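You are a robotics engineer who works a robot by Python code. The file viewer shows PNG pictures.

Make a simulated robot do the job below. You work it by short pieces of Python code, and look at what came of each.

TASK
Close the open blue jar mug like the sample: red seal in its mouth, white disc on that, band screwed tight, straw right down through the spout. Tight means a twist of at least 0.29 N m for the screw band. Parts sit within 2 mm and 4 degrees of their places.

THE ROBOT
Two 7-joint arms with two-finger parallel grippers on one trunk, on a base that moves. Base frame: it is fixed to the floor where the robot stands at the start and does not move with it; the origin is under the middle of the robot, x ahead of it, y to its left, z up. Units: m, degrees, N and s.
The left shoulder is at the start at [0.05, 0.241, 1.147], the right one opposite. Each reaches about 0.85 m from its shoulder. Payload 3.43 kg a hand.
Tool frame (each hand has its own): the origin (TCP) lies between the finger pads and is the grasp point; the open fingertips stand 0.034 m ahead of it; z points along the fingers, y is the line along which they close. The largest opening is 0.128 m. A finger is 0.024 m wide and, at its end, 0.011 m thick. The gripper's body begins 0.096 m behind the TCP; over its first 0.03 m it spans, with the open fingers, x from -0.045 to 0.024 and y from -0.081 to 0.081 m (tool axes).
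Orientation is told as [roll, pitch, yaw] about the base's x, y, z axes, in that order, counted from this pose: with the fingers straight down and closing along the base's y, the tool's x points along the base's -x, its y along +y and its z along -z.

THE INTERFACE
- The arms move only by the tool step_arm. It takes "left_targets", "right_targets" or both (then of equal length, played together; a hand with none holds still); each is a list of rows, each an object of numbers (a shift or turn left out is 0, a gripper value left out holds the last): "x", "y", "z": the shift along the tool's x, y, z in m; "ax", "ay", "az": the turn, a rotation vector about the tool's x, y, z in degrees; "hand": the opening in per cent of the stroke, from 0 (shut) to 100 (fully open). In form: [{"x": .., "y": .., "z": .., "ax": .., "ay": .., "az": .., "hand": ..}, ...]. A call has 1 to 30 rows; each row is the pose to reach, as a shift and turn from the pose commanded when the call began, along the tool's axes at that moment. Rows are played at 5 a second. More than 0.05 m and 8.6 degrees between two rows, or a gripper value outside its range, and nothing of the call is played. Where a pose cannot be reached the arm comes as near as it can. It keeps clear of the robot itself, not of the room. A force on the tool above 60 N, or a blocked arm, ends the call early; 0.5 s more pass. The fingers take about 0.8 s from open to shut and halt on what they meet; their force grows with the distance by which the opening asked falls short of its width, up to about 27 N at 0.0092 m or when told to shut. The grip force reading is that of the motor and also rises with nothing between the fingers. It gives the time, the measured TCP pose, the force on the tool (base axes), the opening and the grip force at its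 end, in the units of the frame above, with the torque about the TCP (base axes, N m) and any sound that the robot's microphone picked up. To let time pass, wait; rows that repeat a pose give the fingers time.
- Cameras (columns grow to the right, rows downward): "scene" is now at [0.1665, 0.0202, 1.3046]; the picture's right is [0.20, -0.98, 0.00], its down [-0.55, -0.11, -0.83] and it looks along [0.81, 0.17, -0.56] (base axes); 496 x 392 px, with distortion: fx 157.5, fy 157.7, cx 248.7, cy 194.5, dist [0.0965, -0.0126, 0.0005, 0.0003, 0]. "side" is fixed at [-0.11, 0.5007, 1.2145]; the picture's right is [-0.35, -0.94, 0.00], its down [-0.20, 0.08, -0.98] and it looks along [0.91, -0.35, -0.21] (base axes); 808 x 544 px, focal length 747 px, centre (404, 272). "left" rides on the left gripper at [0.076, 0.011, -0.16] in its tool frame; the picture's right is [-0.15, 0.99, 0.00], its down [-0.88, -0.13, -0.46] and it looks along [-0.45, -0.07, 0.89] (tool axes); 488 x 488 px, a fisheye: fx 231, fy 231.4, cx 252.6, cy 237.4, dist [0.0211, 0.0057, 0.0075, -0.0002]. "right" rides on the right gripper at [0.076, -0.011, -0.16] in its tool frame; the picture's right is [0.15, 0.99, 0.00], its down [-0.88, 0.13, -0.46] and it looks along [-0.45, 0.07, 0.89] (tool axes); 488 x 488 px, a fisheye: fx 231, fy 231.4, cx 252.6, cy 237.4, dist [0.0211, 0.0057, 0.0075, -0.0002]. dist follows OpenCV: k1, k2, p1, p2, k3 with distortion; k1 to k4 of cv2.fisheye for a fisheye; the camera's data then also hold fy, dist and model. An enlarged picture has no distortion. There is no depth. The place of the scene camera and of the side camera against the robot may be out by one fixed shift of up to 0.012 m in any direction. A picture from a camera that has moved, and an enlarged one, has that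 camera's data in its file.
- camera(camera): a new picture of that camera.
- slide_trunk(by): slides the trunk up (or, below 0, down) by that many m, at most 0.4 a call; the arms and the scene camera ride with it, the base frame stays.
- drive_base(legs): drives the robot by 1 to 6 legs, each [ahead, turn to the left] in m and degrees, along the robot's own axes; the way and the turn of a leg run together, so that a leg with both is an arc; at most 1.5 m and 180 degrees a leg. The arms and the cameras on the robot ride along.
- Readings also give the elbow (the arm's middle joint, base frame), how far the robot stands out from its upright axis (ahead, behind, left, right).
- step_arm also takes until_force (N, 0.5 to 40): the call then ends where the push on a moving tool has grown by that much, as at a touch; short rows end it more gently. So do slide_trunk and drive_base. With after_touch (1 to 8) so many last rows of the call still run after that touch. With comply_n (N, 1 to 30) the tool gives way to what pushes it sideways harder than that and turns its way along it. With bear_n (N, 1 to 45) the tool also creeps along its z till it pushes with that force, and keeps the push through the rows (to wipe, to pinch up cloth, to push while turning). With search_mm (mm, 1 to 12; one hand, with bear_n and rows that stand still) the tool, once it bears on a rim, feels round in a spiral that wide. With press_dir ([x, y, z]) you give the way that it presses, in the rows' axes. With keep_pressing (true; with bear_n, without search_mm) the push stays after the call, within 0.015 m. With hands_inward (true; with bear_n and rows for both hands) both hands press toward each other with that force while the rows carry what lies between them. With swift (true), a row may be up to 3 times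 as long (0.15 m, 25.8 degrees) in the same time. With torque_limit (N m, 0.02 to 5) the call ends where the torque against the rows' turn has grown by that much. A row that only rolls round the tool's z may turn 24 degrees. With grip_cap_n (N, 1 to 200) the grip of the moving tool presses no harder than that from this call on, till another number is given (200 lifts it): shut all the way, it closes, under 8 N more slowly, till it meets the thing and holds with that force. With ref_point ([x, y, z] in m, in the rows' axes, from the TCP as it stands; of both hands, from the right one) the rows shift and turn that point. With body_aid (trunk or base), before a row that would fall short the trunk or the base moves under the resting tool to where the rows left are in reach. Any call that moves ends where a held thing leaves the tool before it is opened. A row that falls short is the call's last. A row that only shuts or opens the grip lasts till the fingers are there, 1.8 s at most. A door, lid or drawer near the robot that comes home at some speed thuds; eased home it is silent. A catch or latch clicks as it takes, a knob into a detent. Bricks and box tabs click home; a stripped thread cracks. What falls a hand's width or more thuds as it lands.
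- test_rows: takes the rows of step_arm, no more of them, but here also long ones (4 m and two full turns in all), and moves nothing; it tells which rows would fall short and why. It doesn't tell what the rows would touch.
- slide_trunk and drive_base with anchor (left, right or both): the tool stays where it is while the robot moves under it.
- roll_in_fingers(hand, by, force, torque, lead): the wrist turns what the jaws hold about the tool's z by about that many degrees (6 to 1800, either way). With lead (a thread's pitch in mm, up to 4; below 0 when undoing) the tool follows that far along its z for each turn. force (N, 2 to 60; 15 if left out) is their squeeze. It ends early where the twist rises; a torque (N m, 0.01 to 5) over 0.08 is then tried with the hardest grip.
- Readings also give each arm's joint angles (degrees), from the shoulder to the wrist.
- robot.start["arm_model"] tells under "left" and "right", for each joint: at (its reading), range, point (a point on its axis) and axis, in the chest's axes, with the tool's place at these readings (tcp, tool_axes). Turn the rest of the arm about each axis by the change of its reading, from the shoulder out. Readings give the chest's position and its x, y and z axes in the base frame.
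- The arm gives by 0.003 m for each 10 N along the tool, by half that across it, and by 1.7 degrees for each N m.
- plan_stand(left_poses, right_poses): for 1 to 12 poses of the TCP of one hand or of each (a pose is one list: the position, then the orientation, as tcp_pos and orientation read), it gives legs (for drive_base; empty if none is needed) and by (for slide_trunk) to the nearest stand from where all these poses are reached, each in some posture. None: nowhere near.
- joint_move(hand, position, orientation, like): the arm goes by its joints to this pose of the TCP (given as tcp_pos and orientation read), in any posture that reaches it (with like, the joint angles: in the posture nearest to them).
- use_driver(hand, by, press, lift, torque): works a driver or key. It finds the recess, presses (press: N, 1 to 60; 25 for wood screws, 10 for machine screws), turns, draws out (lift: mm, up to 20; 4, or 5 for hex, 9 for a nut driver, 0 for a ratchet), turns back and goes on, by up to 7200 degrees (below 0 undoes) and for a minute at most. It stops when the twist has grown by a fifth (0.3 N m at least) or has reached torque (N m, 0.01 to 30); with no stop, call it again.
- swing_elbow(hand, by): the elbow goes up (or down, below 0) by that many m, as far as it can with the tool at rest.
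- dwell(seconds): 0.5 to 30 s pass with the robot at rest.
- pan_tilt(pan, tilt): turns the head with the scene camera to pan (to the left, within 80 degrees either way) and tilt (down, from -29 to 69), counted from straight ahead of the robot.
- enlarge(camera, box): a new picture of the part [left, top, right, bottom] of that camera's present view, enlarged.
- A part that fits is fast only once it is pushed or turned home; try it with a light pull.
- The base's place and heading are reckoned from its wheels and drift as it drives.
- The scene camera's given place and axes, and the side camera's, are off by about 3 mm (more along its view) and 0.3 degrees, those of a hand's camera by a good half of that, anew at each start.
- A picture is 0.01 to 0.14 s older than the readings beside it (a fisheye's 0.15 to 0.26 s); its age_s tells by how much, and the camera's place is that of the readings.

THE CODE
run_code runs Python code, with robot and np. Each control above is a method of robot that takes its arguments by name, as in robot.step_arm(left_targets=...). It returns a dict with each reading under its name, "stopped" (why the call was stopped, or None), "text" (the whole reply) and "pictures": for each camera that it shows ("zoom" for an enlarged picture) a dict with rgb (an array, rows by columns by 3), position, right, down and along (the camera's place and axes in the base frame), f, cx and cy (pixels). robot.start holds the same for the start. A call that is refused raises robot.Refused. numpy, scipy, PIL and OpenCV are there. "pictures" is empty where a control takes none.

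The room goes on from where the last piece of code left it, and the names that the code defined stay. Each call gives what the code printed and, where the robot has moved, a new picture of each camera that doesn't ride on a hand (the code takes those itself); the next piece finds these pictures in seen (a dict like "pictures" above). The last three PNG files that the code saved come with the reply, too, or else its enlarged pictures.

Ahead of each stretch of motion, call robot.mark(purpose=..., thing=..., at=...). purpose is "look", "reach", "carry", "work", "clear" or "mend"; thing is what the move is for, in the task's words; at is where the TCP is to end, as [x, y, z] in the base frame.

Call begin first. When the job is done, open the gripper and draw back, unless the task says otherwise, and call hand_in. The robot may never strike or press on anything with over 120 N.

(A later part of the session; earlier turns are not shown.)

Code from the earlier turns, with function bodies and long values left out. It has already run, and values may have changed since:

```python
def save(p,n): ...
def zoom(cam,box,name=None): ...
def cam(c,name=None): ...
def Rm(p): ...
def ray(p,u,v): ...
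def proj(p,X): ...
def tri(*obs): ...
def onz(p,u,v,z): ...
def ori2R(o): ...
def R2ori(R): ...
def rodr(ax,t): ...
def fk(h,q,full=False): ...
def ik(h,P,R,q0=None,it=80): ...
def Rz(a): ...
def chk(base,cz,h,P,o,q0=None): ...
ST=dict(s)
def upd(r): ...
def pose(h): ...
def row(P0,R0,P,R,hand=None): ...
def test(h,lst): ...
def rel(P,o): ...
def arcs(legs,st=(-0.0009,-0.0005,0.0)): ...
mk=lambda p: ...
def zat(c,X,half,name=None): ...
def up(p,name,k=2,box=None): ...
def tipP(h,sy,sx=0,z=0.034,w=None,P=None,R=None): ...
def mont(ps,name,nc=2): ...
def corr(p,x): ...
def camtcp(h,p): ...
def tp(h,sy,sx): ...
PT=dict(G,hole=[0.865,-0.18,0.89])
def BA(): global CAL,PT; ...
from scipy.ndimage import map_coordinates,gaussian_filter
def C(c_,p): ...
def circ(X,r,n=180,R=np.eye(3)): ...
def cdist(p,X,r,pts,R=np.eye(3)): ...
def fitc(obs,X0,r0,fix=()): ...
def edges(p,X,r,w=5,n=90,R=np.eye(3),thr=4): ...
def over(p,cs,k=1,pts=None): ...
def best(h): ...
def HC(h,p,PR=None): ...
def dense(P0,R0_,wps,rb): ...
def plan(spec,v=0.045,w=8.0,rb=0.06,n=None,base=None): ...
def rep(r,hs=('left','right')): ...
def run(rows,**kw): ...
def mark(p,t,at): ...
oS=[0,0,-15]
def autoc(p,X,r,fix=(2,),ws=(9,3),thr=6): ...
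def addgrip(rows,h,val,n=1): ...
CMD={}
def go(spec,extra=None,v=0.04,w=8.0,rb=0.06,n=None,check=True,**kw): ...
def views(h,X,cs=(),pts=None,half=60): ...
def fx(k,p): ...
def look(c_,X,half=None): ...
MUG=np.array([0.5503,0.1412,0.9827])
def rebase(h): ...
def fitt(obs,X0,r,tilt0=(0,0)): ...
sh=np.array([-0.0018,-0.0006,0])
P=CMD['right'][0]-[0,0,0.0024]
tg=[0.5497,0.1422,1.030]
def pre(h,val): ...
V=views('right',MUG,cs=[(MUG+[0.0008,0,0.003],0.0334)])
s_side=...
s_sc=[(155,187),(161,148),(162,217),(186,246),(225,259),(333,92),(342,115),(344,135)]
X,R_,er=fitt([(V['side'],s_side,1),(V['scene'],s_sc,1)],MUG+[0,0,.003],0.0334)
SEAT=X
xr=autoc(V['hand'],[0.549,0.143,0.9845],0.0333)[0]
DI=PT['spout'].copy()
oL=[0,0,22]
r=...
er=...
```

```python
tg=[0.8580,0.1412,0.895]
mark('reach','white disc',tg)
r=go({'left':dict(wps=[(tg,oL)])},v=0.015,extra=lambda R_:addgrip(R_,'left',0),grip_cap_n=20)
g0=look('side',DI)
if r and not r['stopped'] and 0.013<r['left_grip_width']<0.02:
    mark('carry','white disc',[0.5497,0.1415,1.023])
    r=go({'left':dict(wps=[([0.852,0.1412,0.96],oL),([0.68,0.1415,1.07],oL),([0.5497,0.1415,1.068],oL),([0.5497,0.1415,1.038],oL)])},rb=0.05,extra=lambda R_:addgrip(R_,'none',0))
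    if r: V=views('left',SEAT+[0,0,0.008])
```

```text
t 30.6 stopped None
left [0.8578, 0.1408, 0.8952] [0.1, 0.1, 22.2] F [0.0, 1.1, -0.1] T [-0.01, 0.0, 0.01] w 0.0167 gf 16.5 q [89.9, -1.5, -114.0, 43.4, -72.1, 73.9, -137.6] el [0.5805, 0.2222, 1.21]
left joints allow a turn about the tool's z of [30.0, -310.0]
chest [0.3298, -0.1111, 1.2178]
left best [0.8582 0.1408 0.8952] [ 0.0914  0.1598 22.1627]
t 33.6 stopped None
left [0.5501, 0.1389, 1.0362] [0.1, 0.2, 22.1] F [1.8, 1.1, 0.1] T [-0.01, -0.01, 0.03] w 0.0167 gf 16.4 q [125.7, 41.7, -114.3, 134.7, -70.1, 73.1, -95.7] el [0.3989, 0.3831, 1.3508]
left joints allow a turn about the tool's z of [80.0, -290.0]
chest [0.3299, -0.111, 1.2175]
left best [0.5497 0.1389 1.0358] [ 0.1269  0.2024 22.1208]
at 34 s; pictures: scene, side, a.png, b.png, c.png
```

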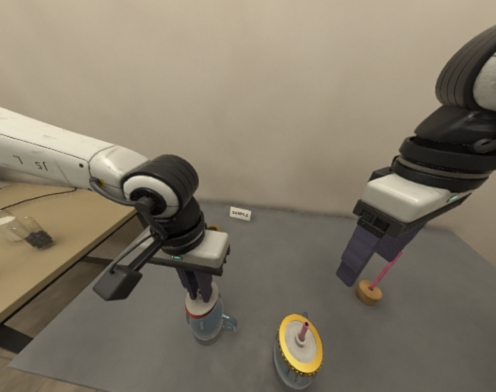

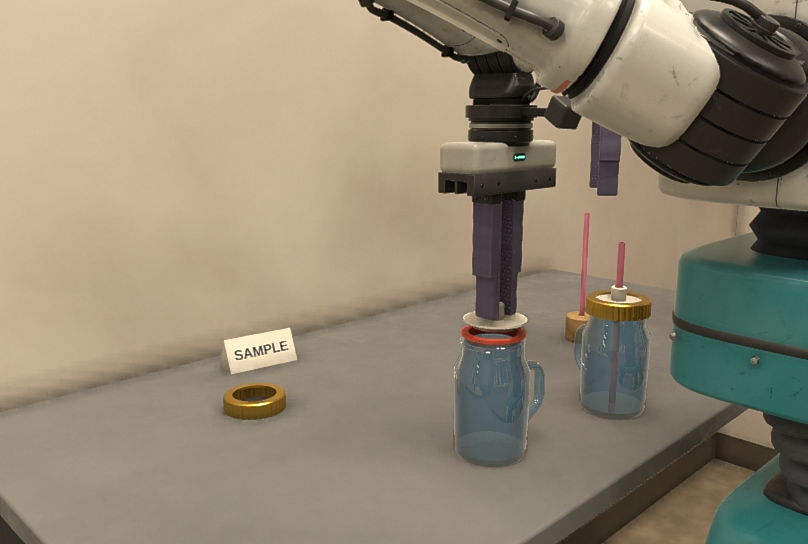

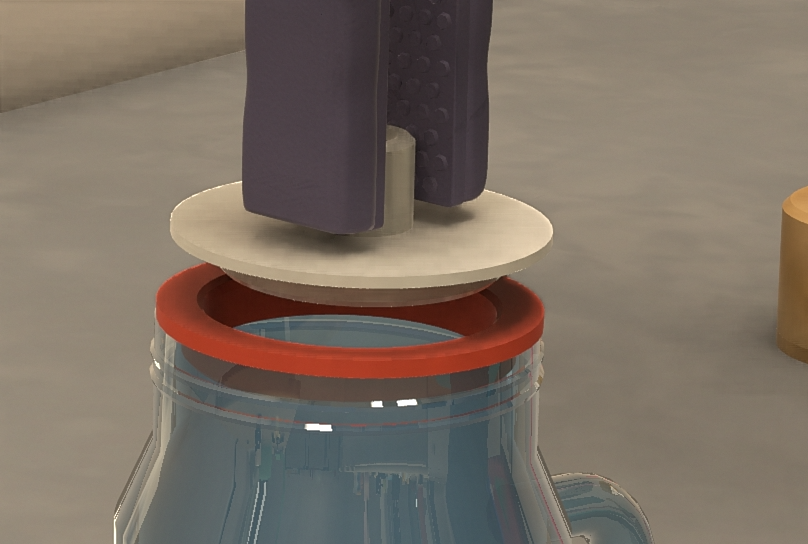

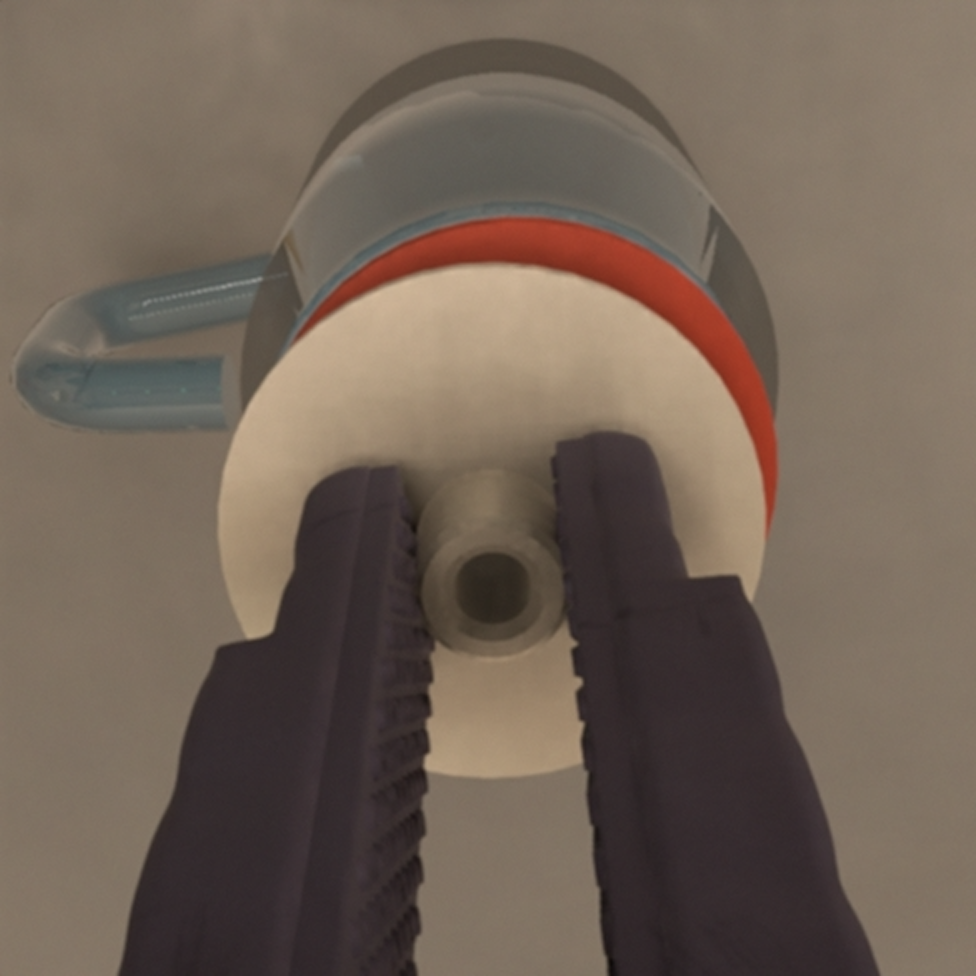

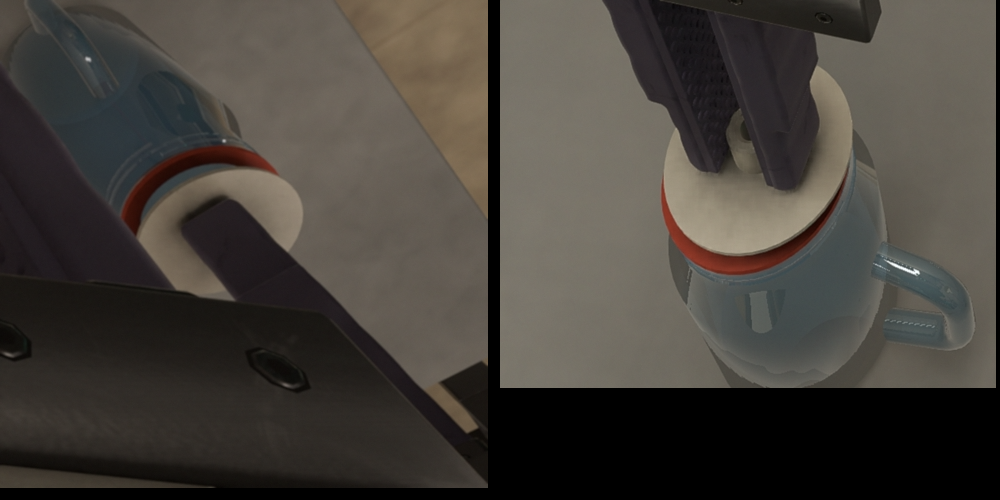

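```python
print(camtcp('left',cam('left'))[0])
V2=dict(side=look('side',SEAT+[0,0,0.008]),scene=look('scene',SEAT+[0,0,0.008]))
def snap(p,pts,X,r,w=4):
    # move rough points onto the strongest edge along the circle's normal
    im=gaussian_filter(p['rgb'].astype(float),(0.7,0.7,0));c=proj(p,circ(X,r,720));out=[];ss=np.arange(-w,w+.01,.25)
    for a_ in np.array(pts,float):
        i=((c-a_)**2).sum(1).argmin();t=c[(i+1)%720]-c[i-1];n_=np.array([t[1],-t[0]])/np.linalg.norm(t);q=a_+ss[:,None]*n_
        v=np.array([map_coordinates(im[...,k],[q[:,1],q[:,0]],order=1) for k in range(3)]);g=np.linalg.norm(v[:,4:]-v[:,:-4],axis=0);out.append(q[g.argmax()+2])
    return np.array(out)
d_side=[(170,222),(190,198),(235,183),(495,192),(535,208),(553,230),(520,258),(450,273),(370,276),(280,270),(200,248)]
d_sc=[(164,180),(170,142),(172,212),(195,241),(235,254),(280,244),(325,203),(350,145),(351,108),(335,78)]
for VV in(V,V2):
    X0=SEAT+[0,-0.002,0.015]
    X,R_,er=fitt([(VV['side'],snap(VV['side'],d_side,X0,0.033,5),1),(VV['scene'],snap(VV['scene'],d_sc,X0,0.033),1)],X0,0.0328);print(X,R_[:,2],er,SEAT-X)
mont([over(V2['side'],[(X,0.0328),(SEAT,0.0334)]),over(V2['scene'],[(X,0.0328),(SEAT,0.0334)])],'a.png',1)
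```

```text
[0.549  0.1387 1.0353]
[0.5513 0.138  0.9989] [-0.0033  0.0009  1.    ] 0.6034304963112875 [-0.0013  0.0027 -0.0138]
[0.5513 0.138  0.9989] [-0.0033  0.0009  1.    ] 0.6034304963112875 [-0.0013  0.0027 -0.0138]
at 34 s; pictures: a.png
```

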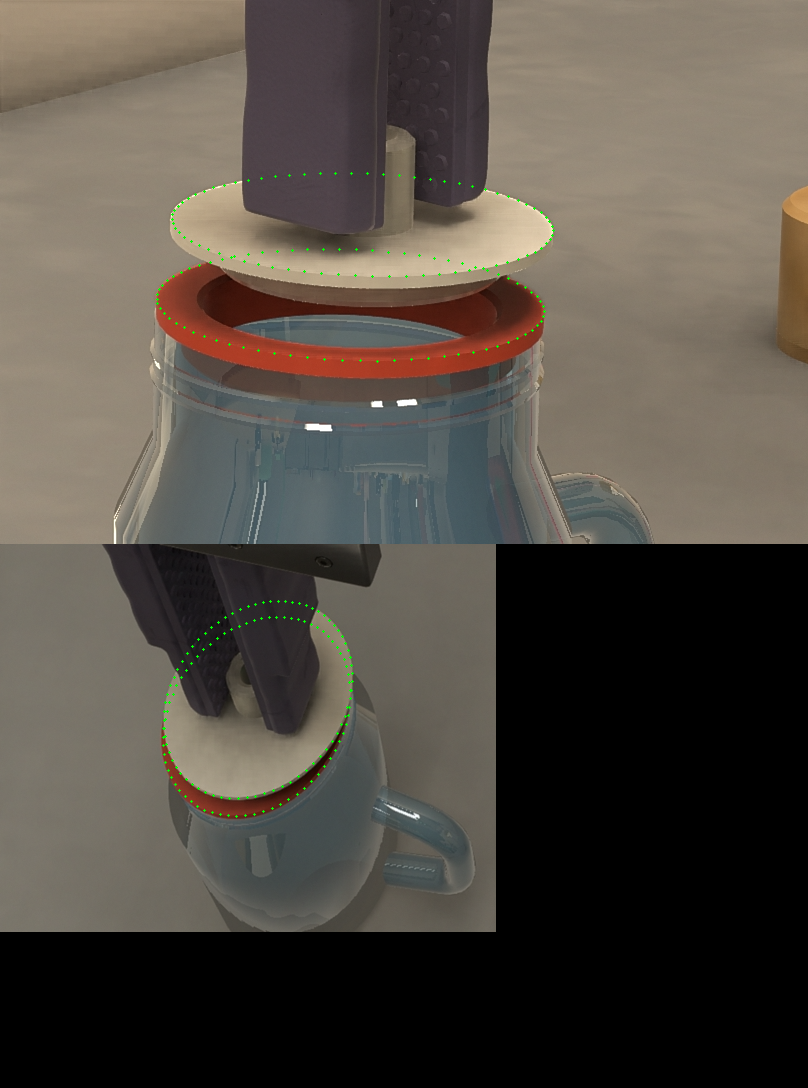

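```python
def track(VV,X,r,arcs_,w=(8,3)):
    # arcs_: per view, angles (deg, base frame) of the circle that are visible
    R_=np.eye(3)
    for ww in w:
        obs=[]
        for k,an in arcs_.items():
            t=np.radians(an);pts=proj(VV[k],X+r*np.c_[np.cos(t),np.sin(t),0*t]@R_.T);obs.append((VV[k],snap(VV[k],pts,X,r,ww),1))
        X,R_,er=fitt(obs,X,r)
    return X,R_,er
def angs(p,pts,X):
    return [float(np.degrees(np.arctan2(*(onz(p,u,v,X[2])-X)[1::-1]))) for u,v in pts]
DA=dict(side=angs(V2['side'],d_side,X),scene=angs(V2['scene'],d_sc,X));XD=X
rebase('left');P=CMD['left'][0];sh=np.array([-0.0012,0.0022,-0.004])
r=go({'left':dict(wps=[(P+sh,oL)])},v=0.004)
V=views('left',SEAT+[0,0,0.008])
X,R_,er=track(V,XD+sh,0.0328,DA);print(X,R_[:,2],er,SEAT-X)
mont([over(V['side'],[(X,0.0328),(SEAT,0.0334)]),over(V['scene'],[(X,0.0328)])],'a.png',1)
```

```text
t 34.5 stopped None
left [0.5489, 0.1443, 1.0346] [0.1, 0.1, 22.2] F [-0.4, 0.0, 0.9] T [0.0, -0.01, 0.06] w 0.0167 gf 16.0 q [125.5, 42.7, -114.7, 135.1, -70.7, 73.2, -96.1] el [0.3974, 0.3888, 1.3517]
left joints allow a turn about the tool's z of [80.0, -290.0]
chest [0.3298, -0.111, 1.2175]
left best [0.5487 0.1431 1.0339] [ 0.0635  0.1296 22.1655]
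[0.5499 0.1417 0.9957] [-0.0315  0.0268  0.9991] 0.9772608387213734 [ 0.0001 -0.001  -0.0107]
at 34 s; pictures: scene, side, b.png, c.png, a.png
```

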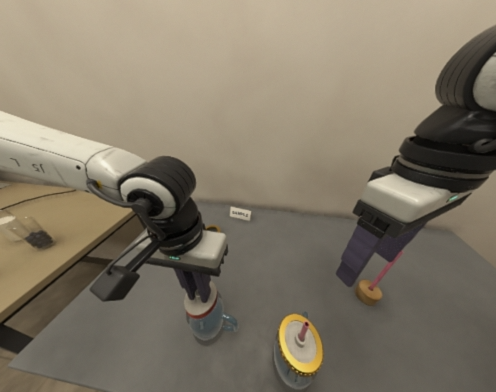

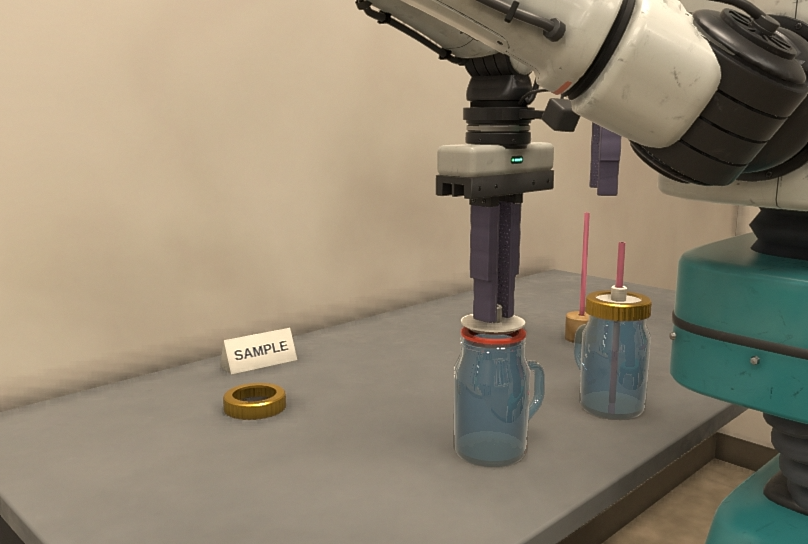

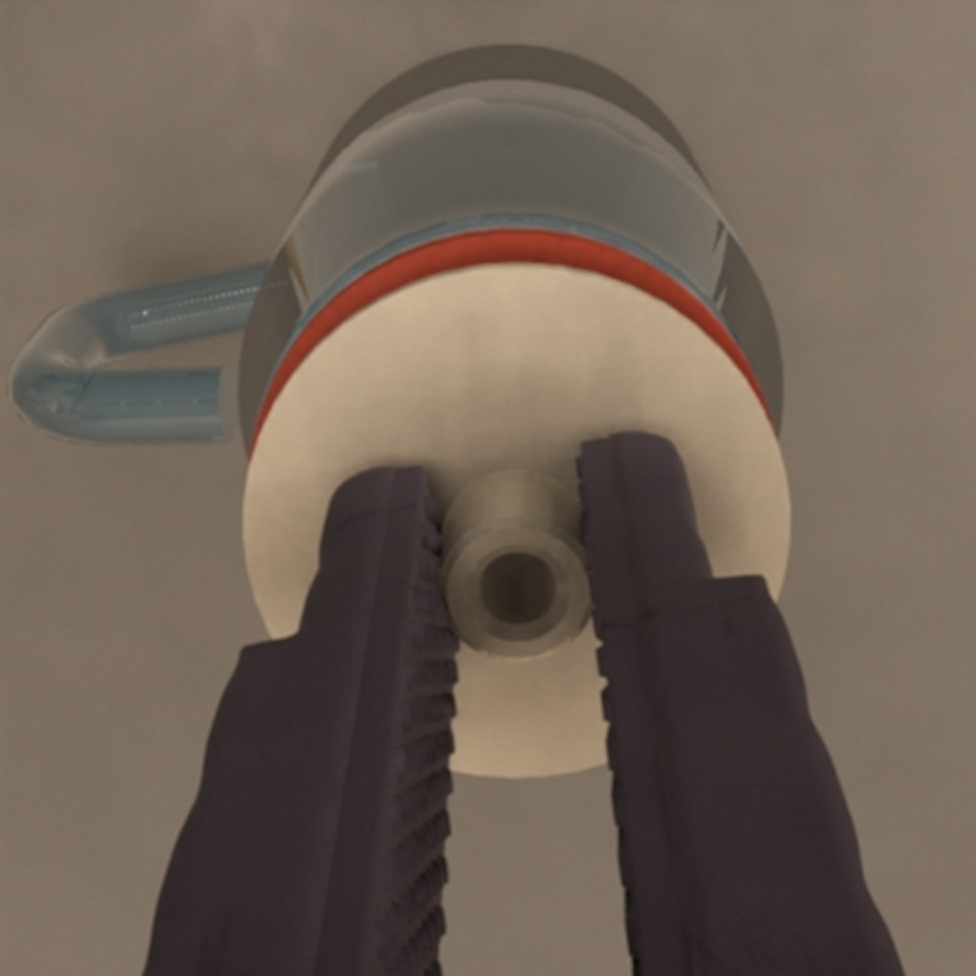

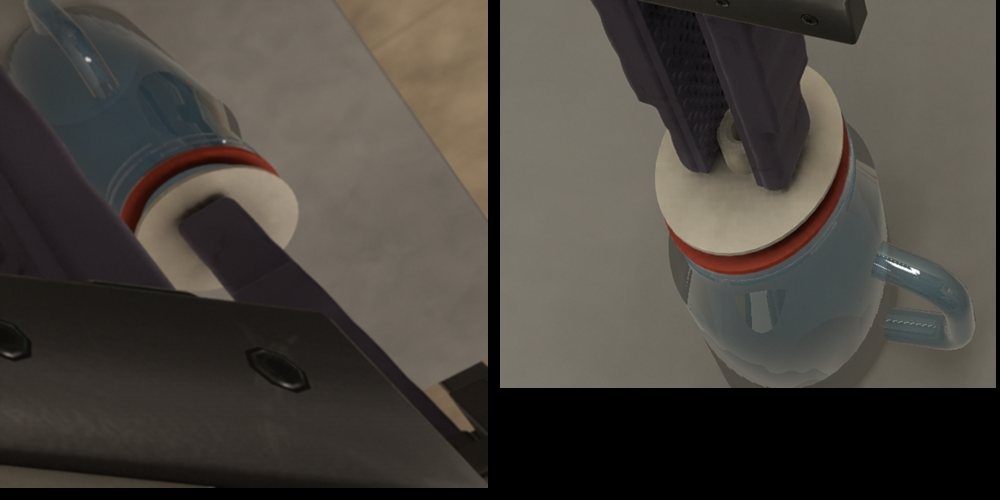

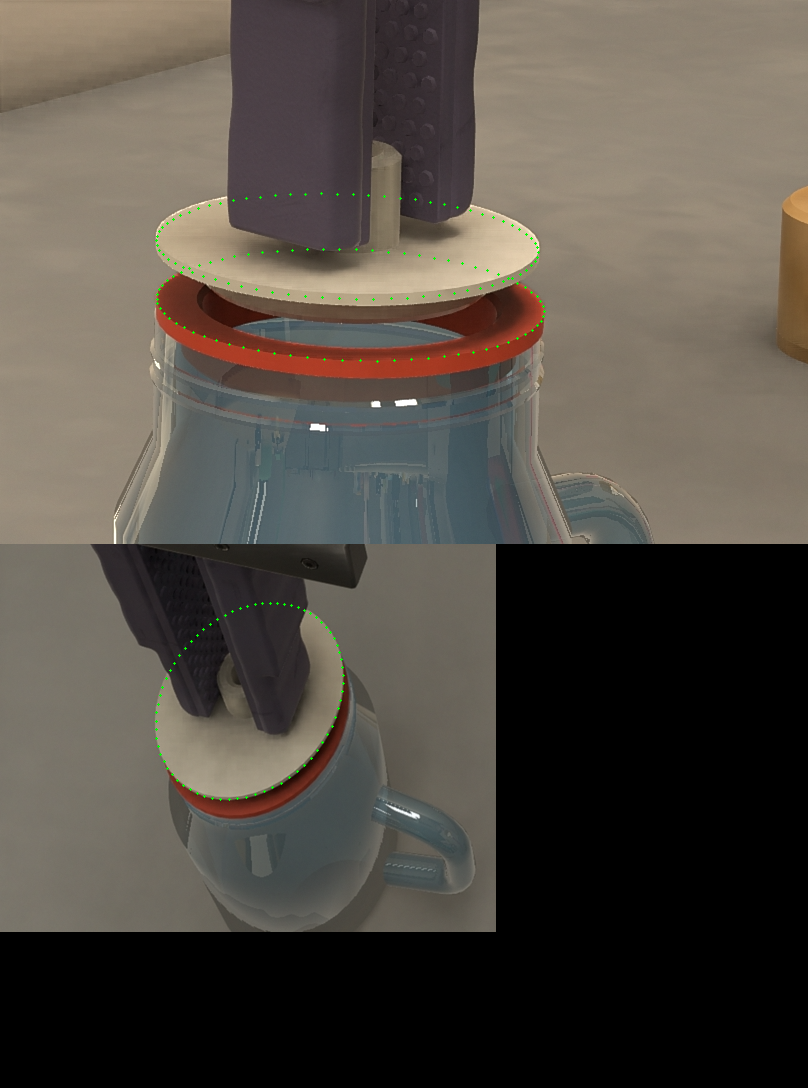

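```python
rebase('left');P=CMD['left'][0];sh=np.array([0.0002,-0.0008,0])
mark('carry','white disc',P+sh-[0,0,0.0095])
r=go({'left':dict(wps=[(P+sh-[0,0,0.002],oL),(P+sh-[0,0,0.0135],oL)])},v=0.003,rb=0.001,until_force=14,extra=lambda R_:addgrip(R_,'none',0,1))
V=views('left',SEAT+[0,0,0.008],cs=[(SEAT+[0,0,0.002],0.0328)])
```

```text
t 36.2 stopped None
left [0.5493, 0.1424, 1.0236] [-0.1, -0.2, 22.1] F [-1.2, 1.3, 8.4] T [0.02, 0.02, -0.07] w 0.0167 gf 15.9 q [124.1, 42.2, -115.5, 135.4, -73.0, 72.1, -95.1] el [0.4004, 0.3904, 1.3452]
left joints allow a turn about the tool's z of [80.0, -280.0]
chest [0.3294, -0.1113, 1.2177]
left best [0.5491 0.1419 1.0235] [-0.0343 -0.1365 22.1363]
at 36 s; pictures: scene, side, a.png, b.png, c.png
```

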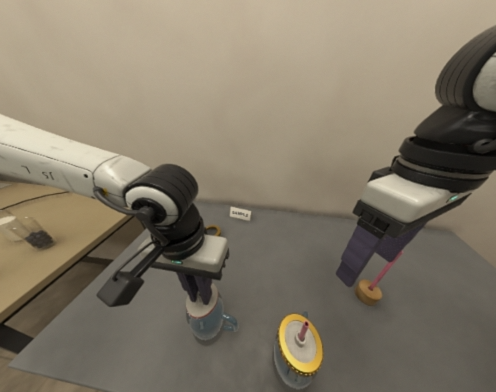

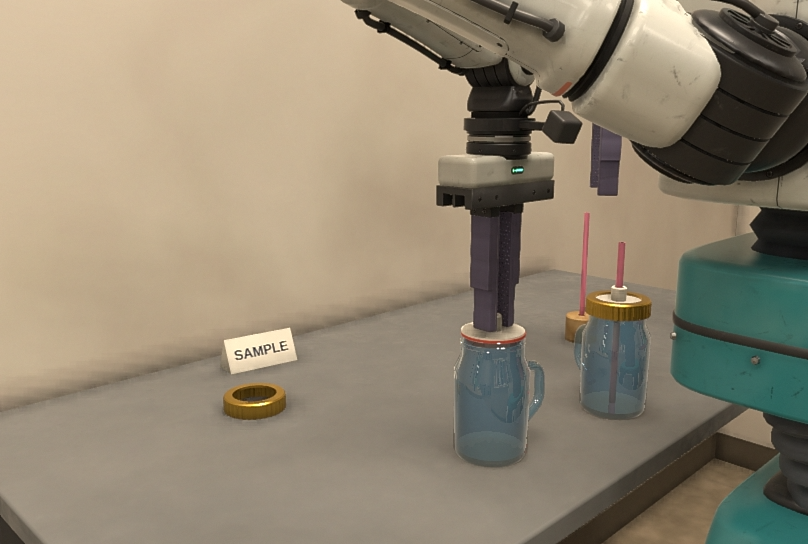

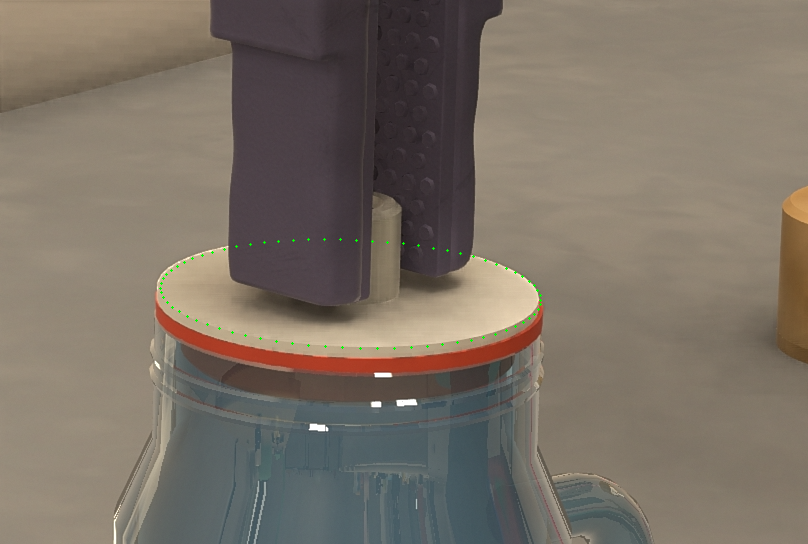

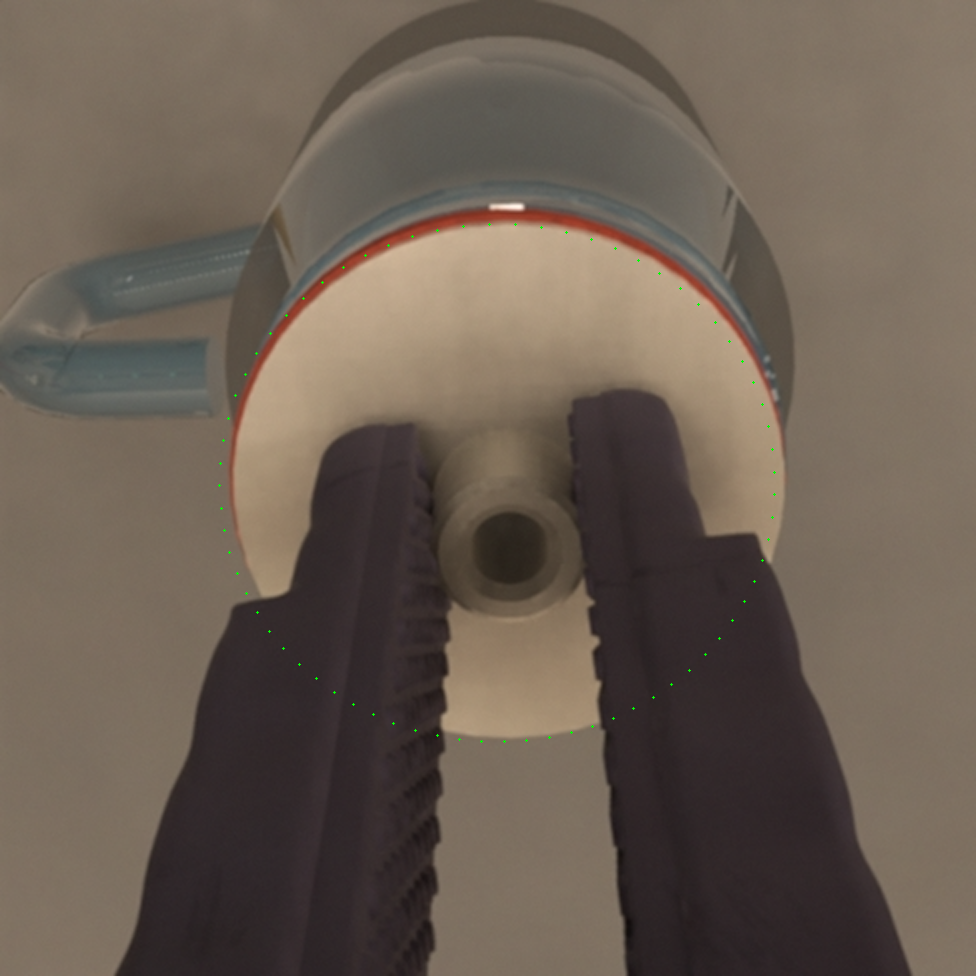

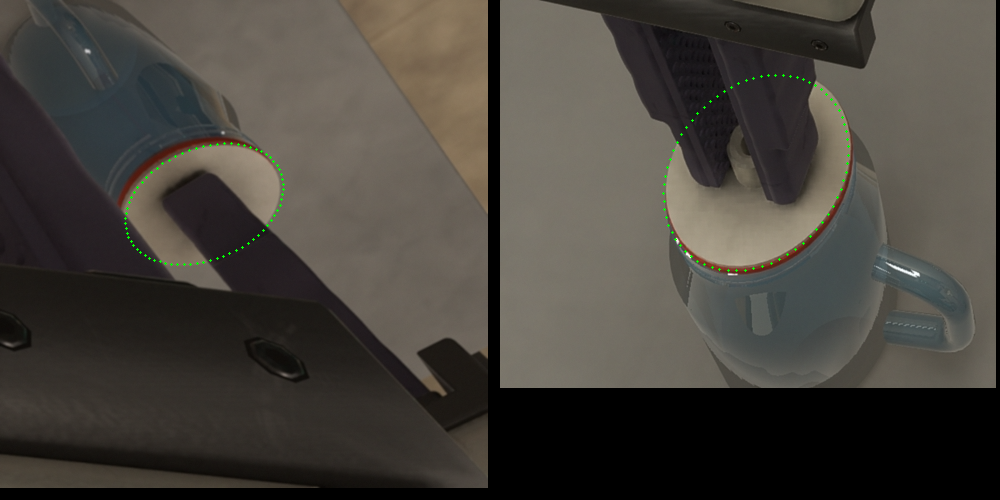

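```python
CMD['left']=(np.array([0.5492,0.1418,1.021]),ori2R([0.04,0.05,22.15]))
BD=np.array([0.7638,0.3539,0.870])
mark('clear','white disc',[0.5492,0.1418,1.06])
rows=plan({'left':dict(wps=[([0.5492,0.1418,1.075],[0,0,30]),([BD[0]-0.02,BD[1]-0.02,1.0],[0,0,135]),([BD[0],BD[1],0.935],[0,0,150])],hand=76,when=(0.2,0.8))},v=0.035,w=8.4,rb=0.035,base=CMD)
print(len(rows['left_targets']));t=robot.test_rows(**rows)['text'];print(t)
if 'every row' in t:
    run({'left_targets':[{'hand':25.}]})
    mark('reach','screw band',[BD[0],BD[1],0.888])
    r=go({'left':dict(wps=[([0.5492,0.1418,1.075],[0,0,30]),([BD[0]-0.02,BD[1]-0.02,1.0],[0,0,135]),([BD[0],BD[1],0.935],[0,0,150])],hand=76,when=(0.2,0.8))},v=0.035,w=8.4,rb=0.035)
    p=look('left',BD,65)
    PR=best('left');tips=[tipP('left',sy,sx*0.96,P=PR[0],R=PR[1],w=ST['left_grip_width']+0.0015) for sy in(-1,1) for sx in(-1,1)]
    x,er,E=autoc(p,BD,0.027);print(x,er)
    up(over(p,[(x[:3],x[3])],2,tips),'a.png',1);ps=look('side',BD+[0,0,0.015]);mont([over(ps,[(x[:3],x[3])],1,tips),over(look('side',SEAT),[(SEAT+[0,0,.002],.0328)])],'b.png',1)
    pc=look('scene',BD);up(over(pc,[(x[:3],x[3])],2,tips),'c.png',1)
```

```text
19
every row is in reach
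t 37.4 stopped None
left [0.5494, 0.1423, 1.0236] [-0.1, -0.1, 22.2] F [0.1, -0.6, 1.3] T [-0.02, -0.02, -0.03] w 0.0317 gf 0.1 q [124.1, 42.2, -115.4, 135.5, -72.9, 72.1, -95.0] el [0.4004, 0.3904, 1.3452]
left_mean force [-0.37, 0.08, 0.1]
right_mean force [-0.2, 0.0, 0.09]
left joints allow a turn about the tool's z of [80.0, -280.0]
chest [0.3298, -0.1111, 1.2175]
t 41.6 stopped None
left [0.7628, 0.3546, 0.9349] [-0.1, 0.1, 149.9] F [1.3, -0.1, -0.1] T [0.0, 0.0, 0.03] w 0.0954 gf 0.2 q [102.4, 31.6, -123.4, 67.5, -68.9, 70.0, -23.1] el [0.4772, 0.3722, 1.2673]
left joints allow a turn about the tool's z of [150.0, -200.0]
chest [0.3286, -0.1113, 1.2182]
left best [0.7629 0.3538 0.9345] [ -0.0863   0.0857 149.9255]
[0.765  0.3561 0.87   0.0262] 0.16805317889290905
at 42 s; pictures: scene, side, a.png, b.png, c.png
```

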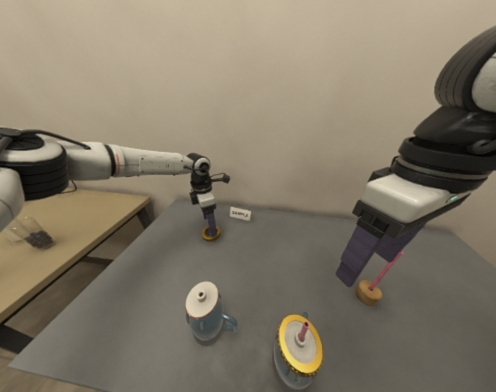

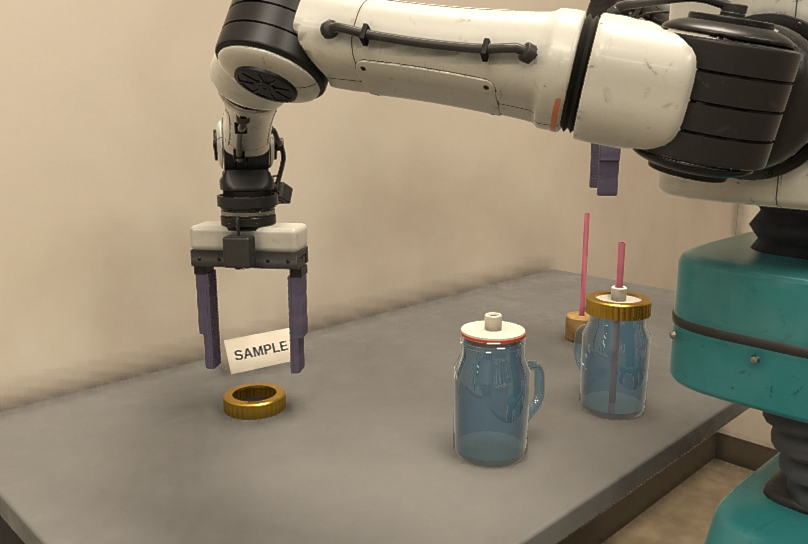

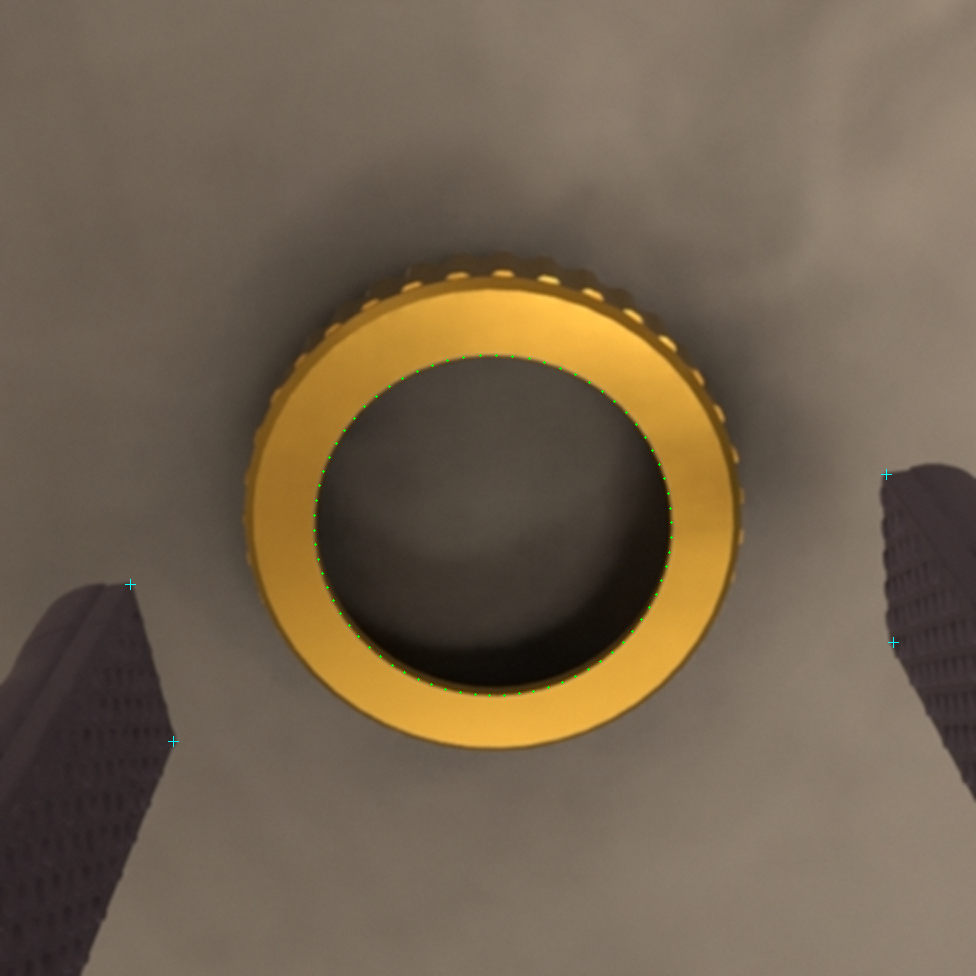

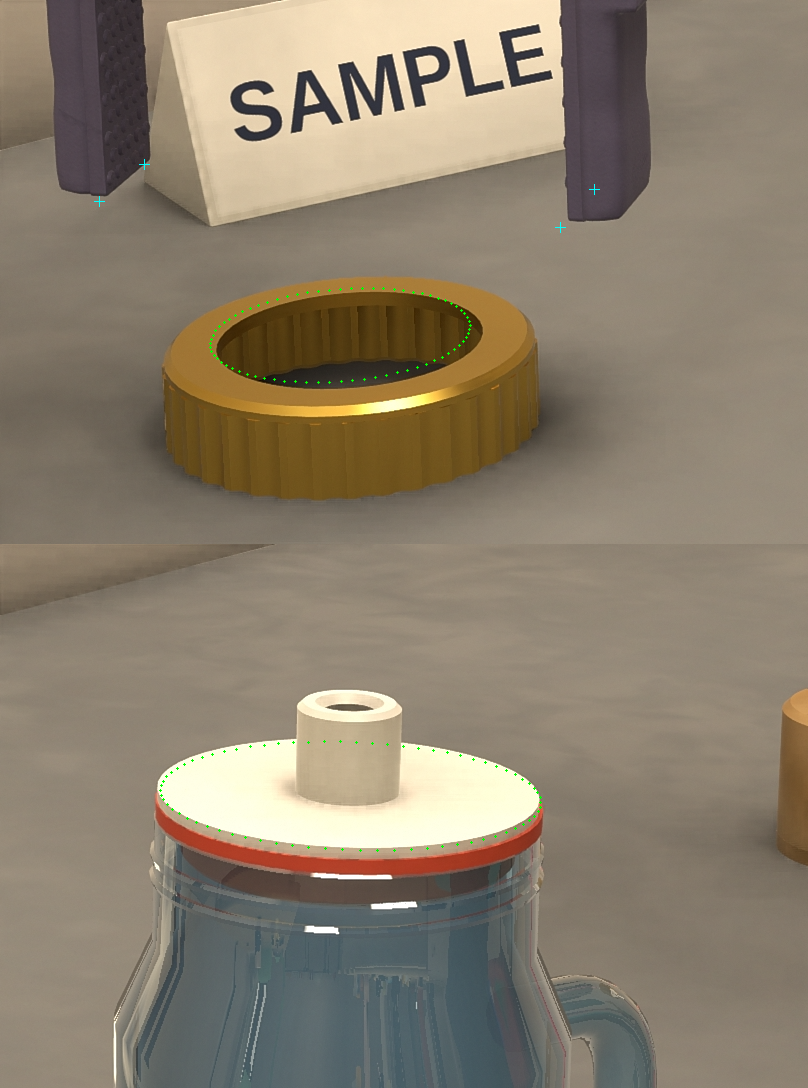

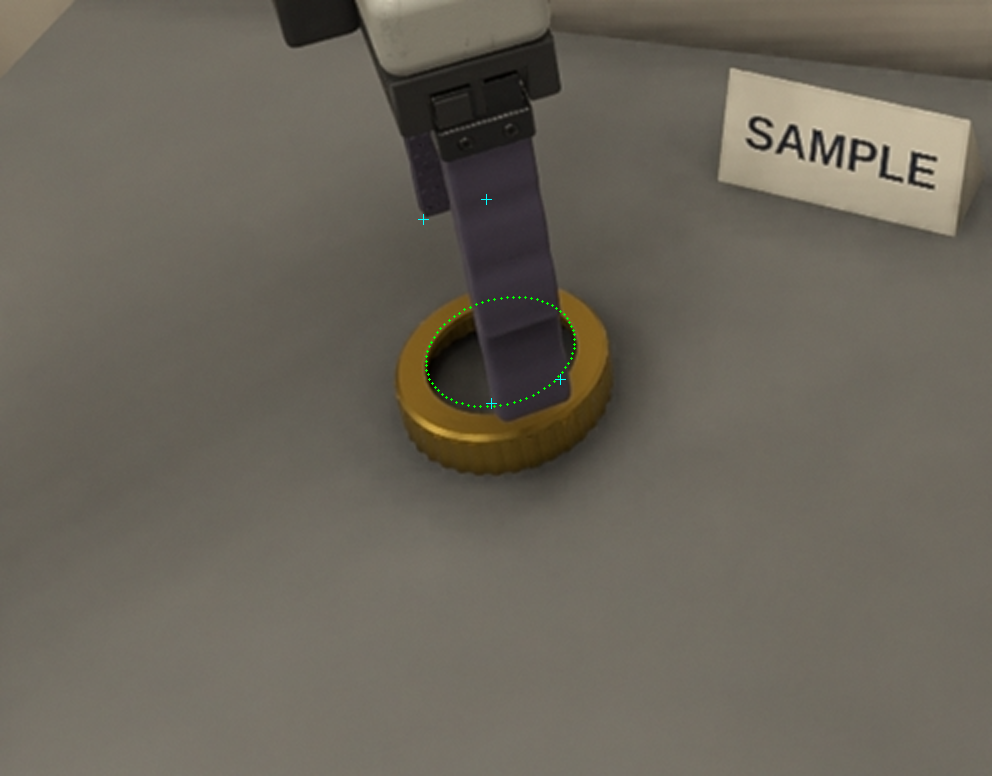

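```python
x,er,E=autoc(p,[0.765,0.356,0.8675],0.0265);print(x)
tg=[x[0]+0.0005,x[1],0.8868];oB=[0,0,150]
mark('reach','screw band',tg)
r=go({'left':dict(wps=[(tg,oB)],hand=67,when=(0.3,1))},v=0.02)
p=look('left',BD,70);PR=best('left')
x,er,E=autoc(p,x[:3],0.0265);print(x,er,PR[1].T@(x[:3]-PR[0]))
x2,er,E=autoc(p,x[:3],0.0265,fix=(3,));print(x2,er,PR[1].T@(x2[:3]-PR[0]))
up(over(p,[(x[:3],x[3])],2),'a.png',1);up(look('side',BD),'b.png',1)
```

```text
[0.7644 0.3567 0.8675 0.0265]
t 43.1 stopped None
left [0.7665, 0.3582, 0.8867] [0.0, 0.0, 150.0] F [-0.8, 0.1, 0.0] T [0.0, -0.01, -0.01] w 0.0857 gf 0.1 q [96.4, 30.0, -123.5, 63.4, -70.1, 66.2, -24.8] el [0.4889, 0.3678, 1.2364]
left joints allow a turn about the tool's z of [150.0, -200.0]
chest [0.3285, -0.1113, 1.2182]
left best [0.765  0.3577 0.8866] [  0.0128  -0.0657 149.9081]
[0.7641 0.3553 0.8675 0.0265] 0.14468699550963568 [0.0004 0.0025 0.0191]
[0.7641 0.3553 0.8676 0.0265] 0.13323869039254116 [0.0004 0.0025 0.019 ]
at 43 s; pictures: scene, side, a.png, b.png
```

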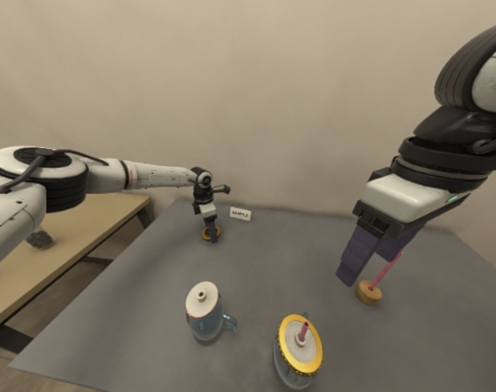

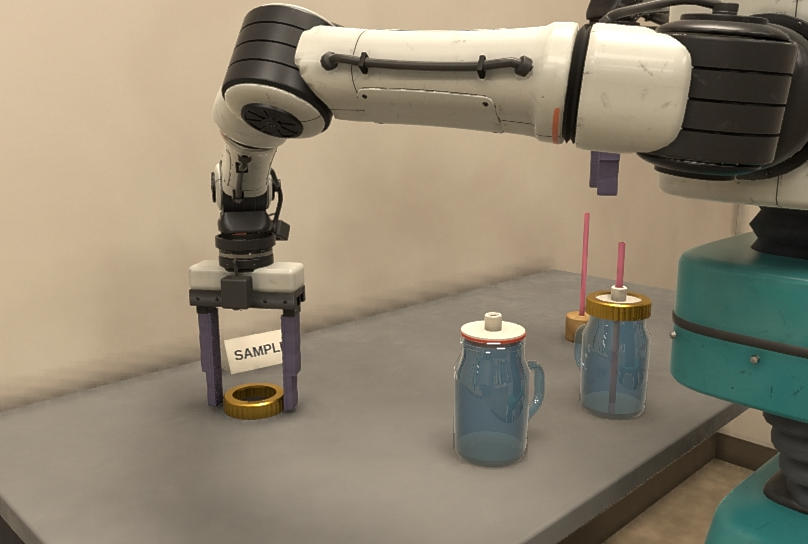

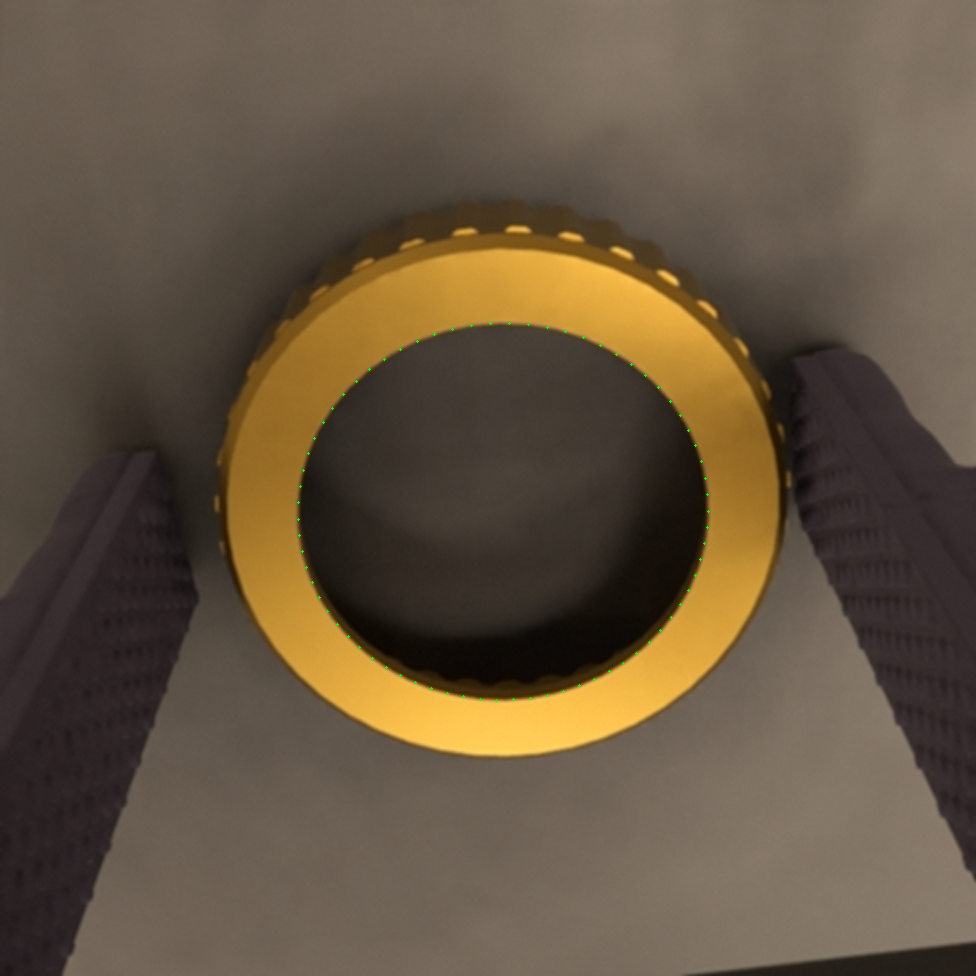

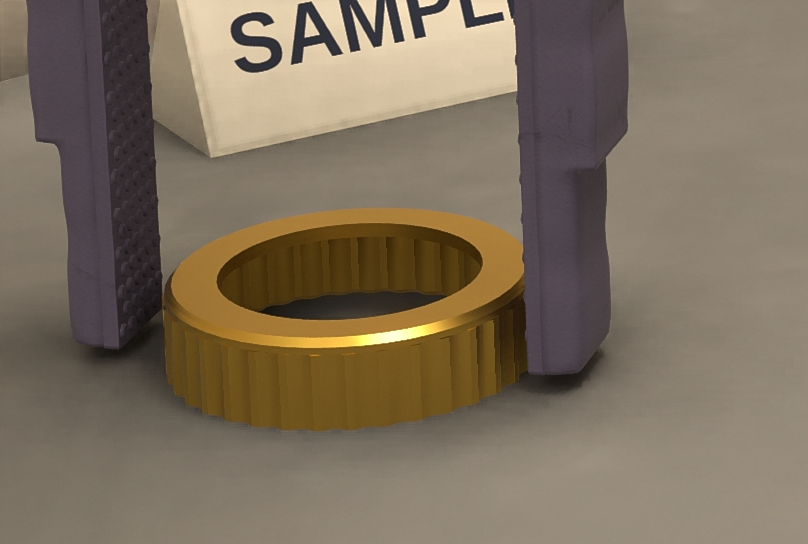

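```python
r=run({'left_targets':[{'y':0.002,'hand':64.},{'y':0.002,'hand':0.}]},grip_cap_n=200)
CMD['left']=(CMD['left'][0]+CMD['left'][1]@[0,0.002,0],CMD['left'][1])
P=CMD['left'][0]
mark('carry','screw band',[0.5492,0.1418,1.015])
oM=[0,0,270]
r=go({'left':dict(wps=[(P+[-0.005,-0.005,0.05],[0,0,153]),([0.64,0.23,1.065],[0,0,235]),([0.5492,0.1418,1.065],[0,0,268]),([0.5492,0.1418,1.036],oM)])},v=0.035,w=8.4,rb=0.04)
if r:
    V=views('left',SEAT+[0,0,0.015],half=70);PR=best('left')
    x,er,E=autoc(V['hand'],PR[0]-[0,0,0.019],0.0265);print(x,er,PR[1].T@(x[:3]-PR[0]))
```

```text
t 44.4 stopped None
left [0.763, 0.3567, 0.8852] [0.0, 0.0, 150.0] F [1.0, -0.2, -0.3] T [0.0, 0.02, 0.01] w 0.0737 gf 26.8 q [96.4, 30.1, -123.5, 63.9, -70.3, 66.0, -24.4] el [0.4882, 0.3642, 1.2355]
left joints allow a turn about the tool's z of [150.0, -200.0]
chest [0.3285, -0.1113, 1.2182]
t 48.7 stopped None
left [0.5468, 0.1449, 1.036] [0.0, 0.2, -90.3] F [0.2, 0.7, -0.8] T [0.0, -0.01, 0.0] w 0.0737 gf 26.6 q [139.5, 36.3, -128.9, 135.2, -63.6, 61.8, 145.9] el [0.386, 0.3579, 1.4075]
left joints allow a turn about the tool's z of [330.0, -40.0]
chest [0.3285, -0.1113, 1.2179]
left best [0.5475 0.1438 1.036 ] [ -0.0644   0.1747 -90.3475]
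[0.5472 0.1438 1.017  0.0268] 0.7087138421861027 [-0.0001 -0.0002  0.019 ]
at 49 s; pictures: scene, side, a.png, b.png, c.png
```

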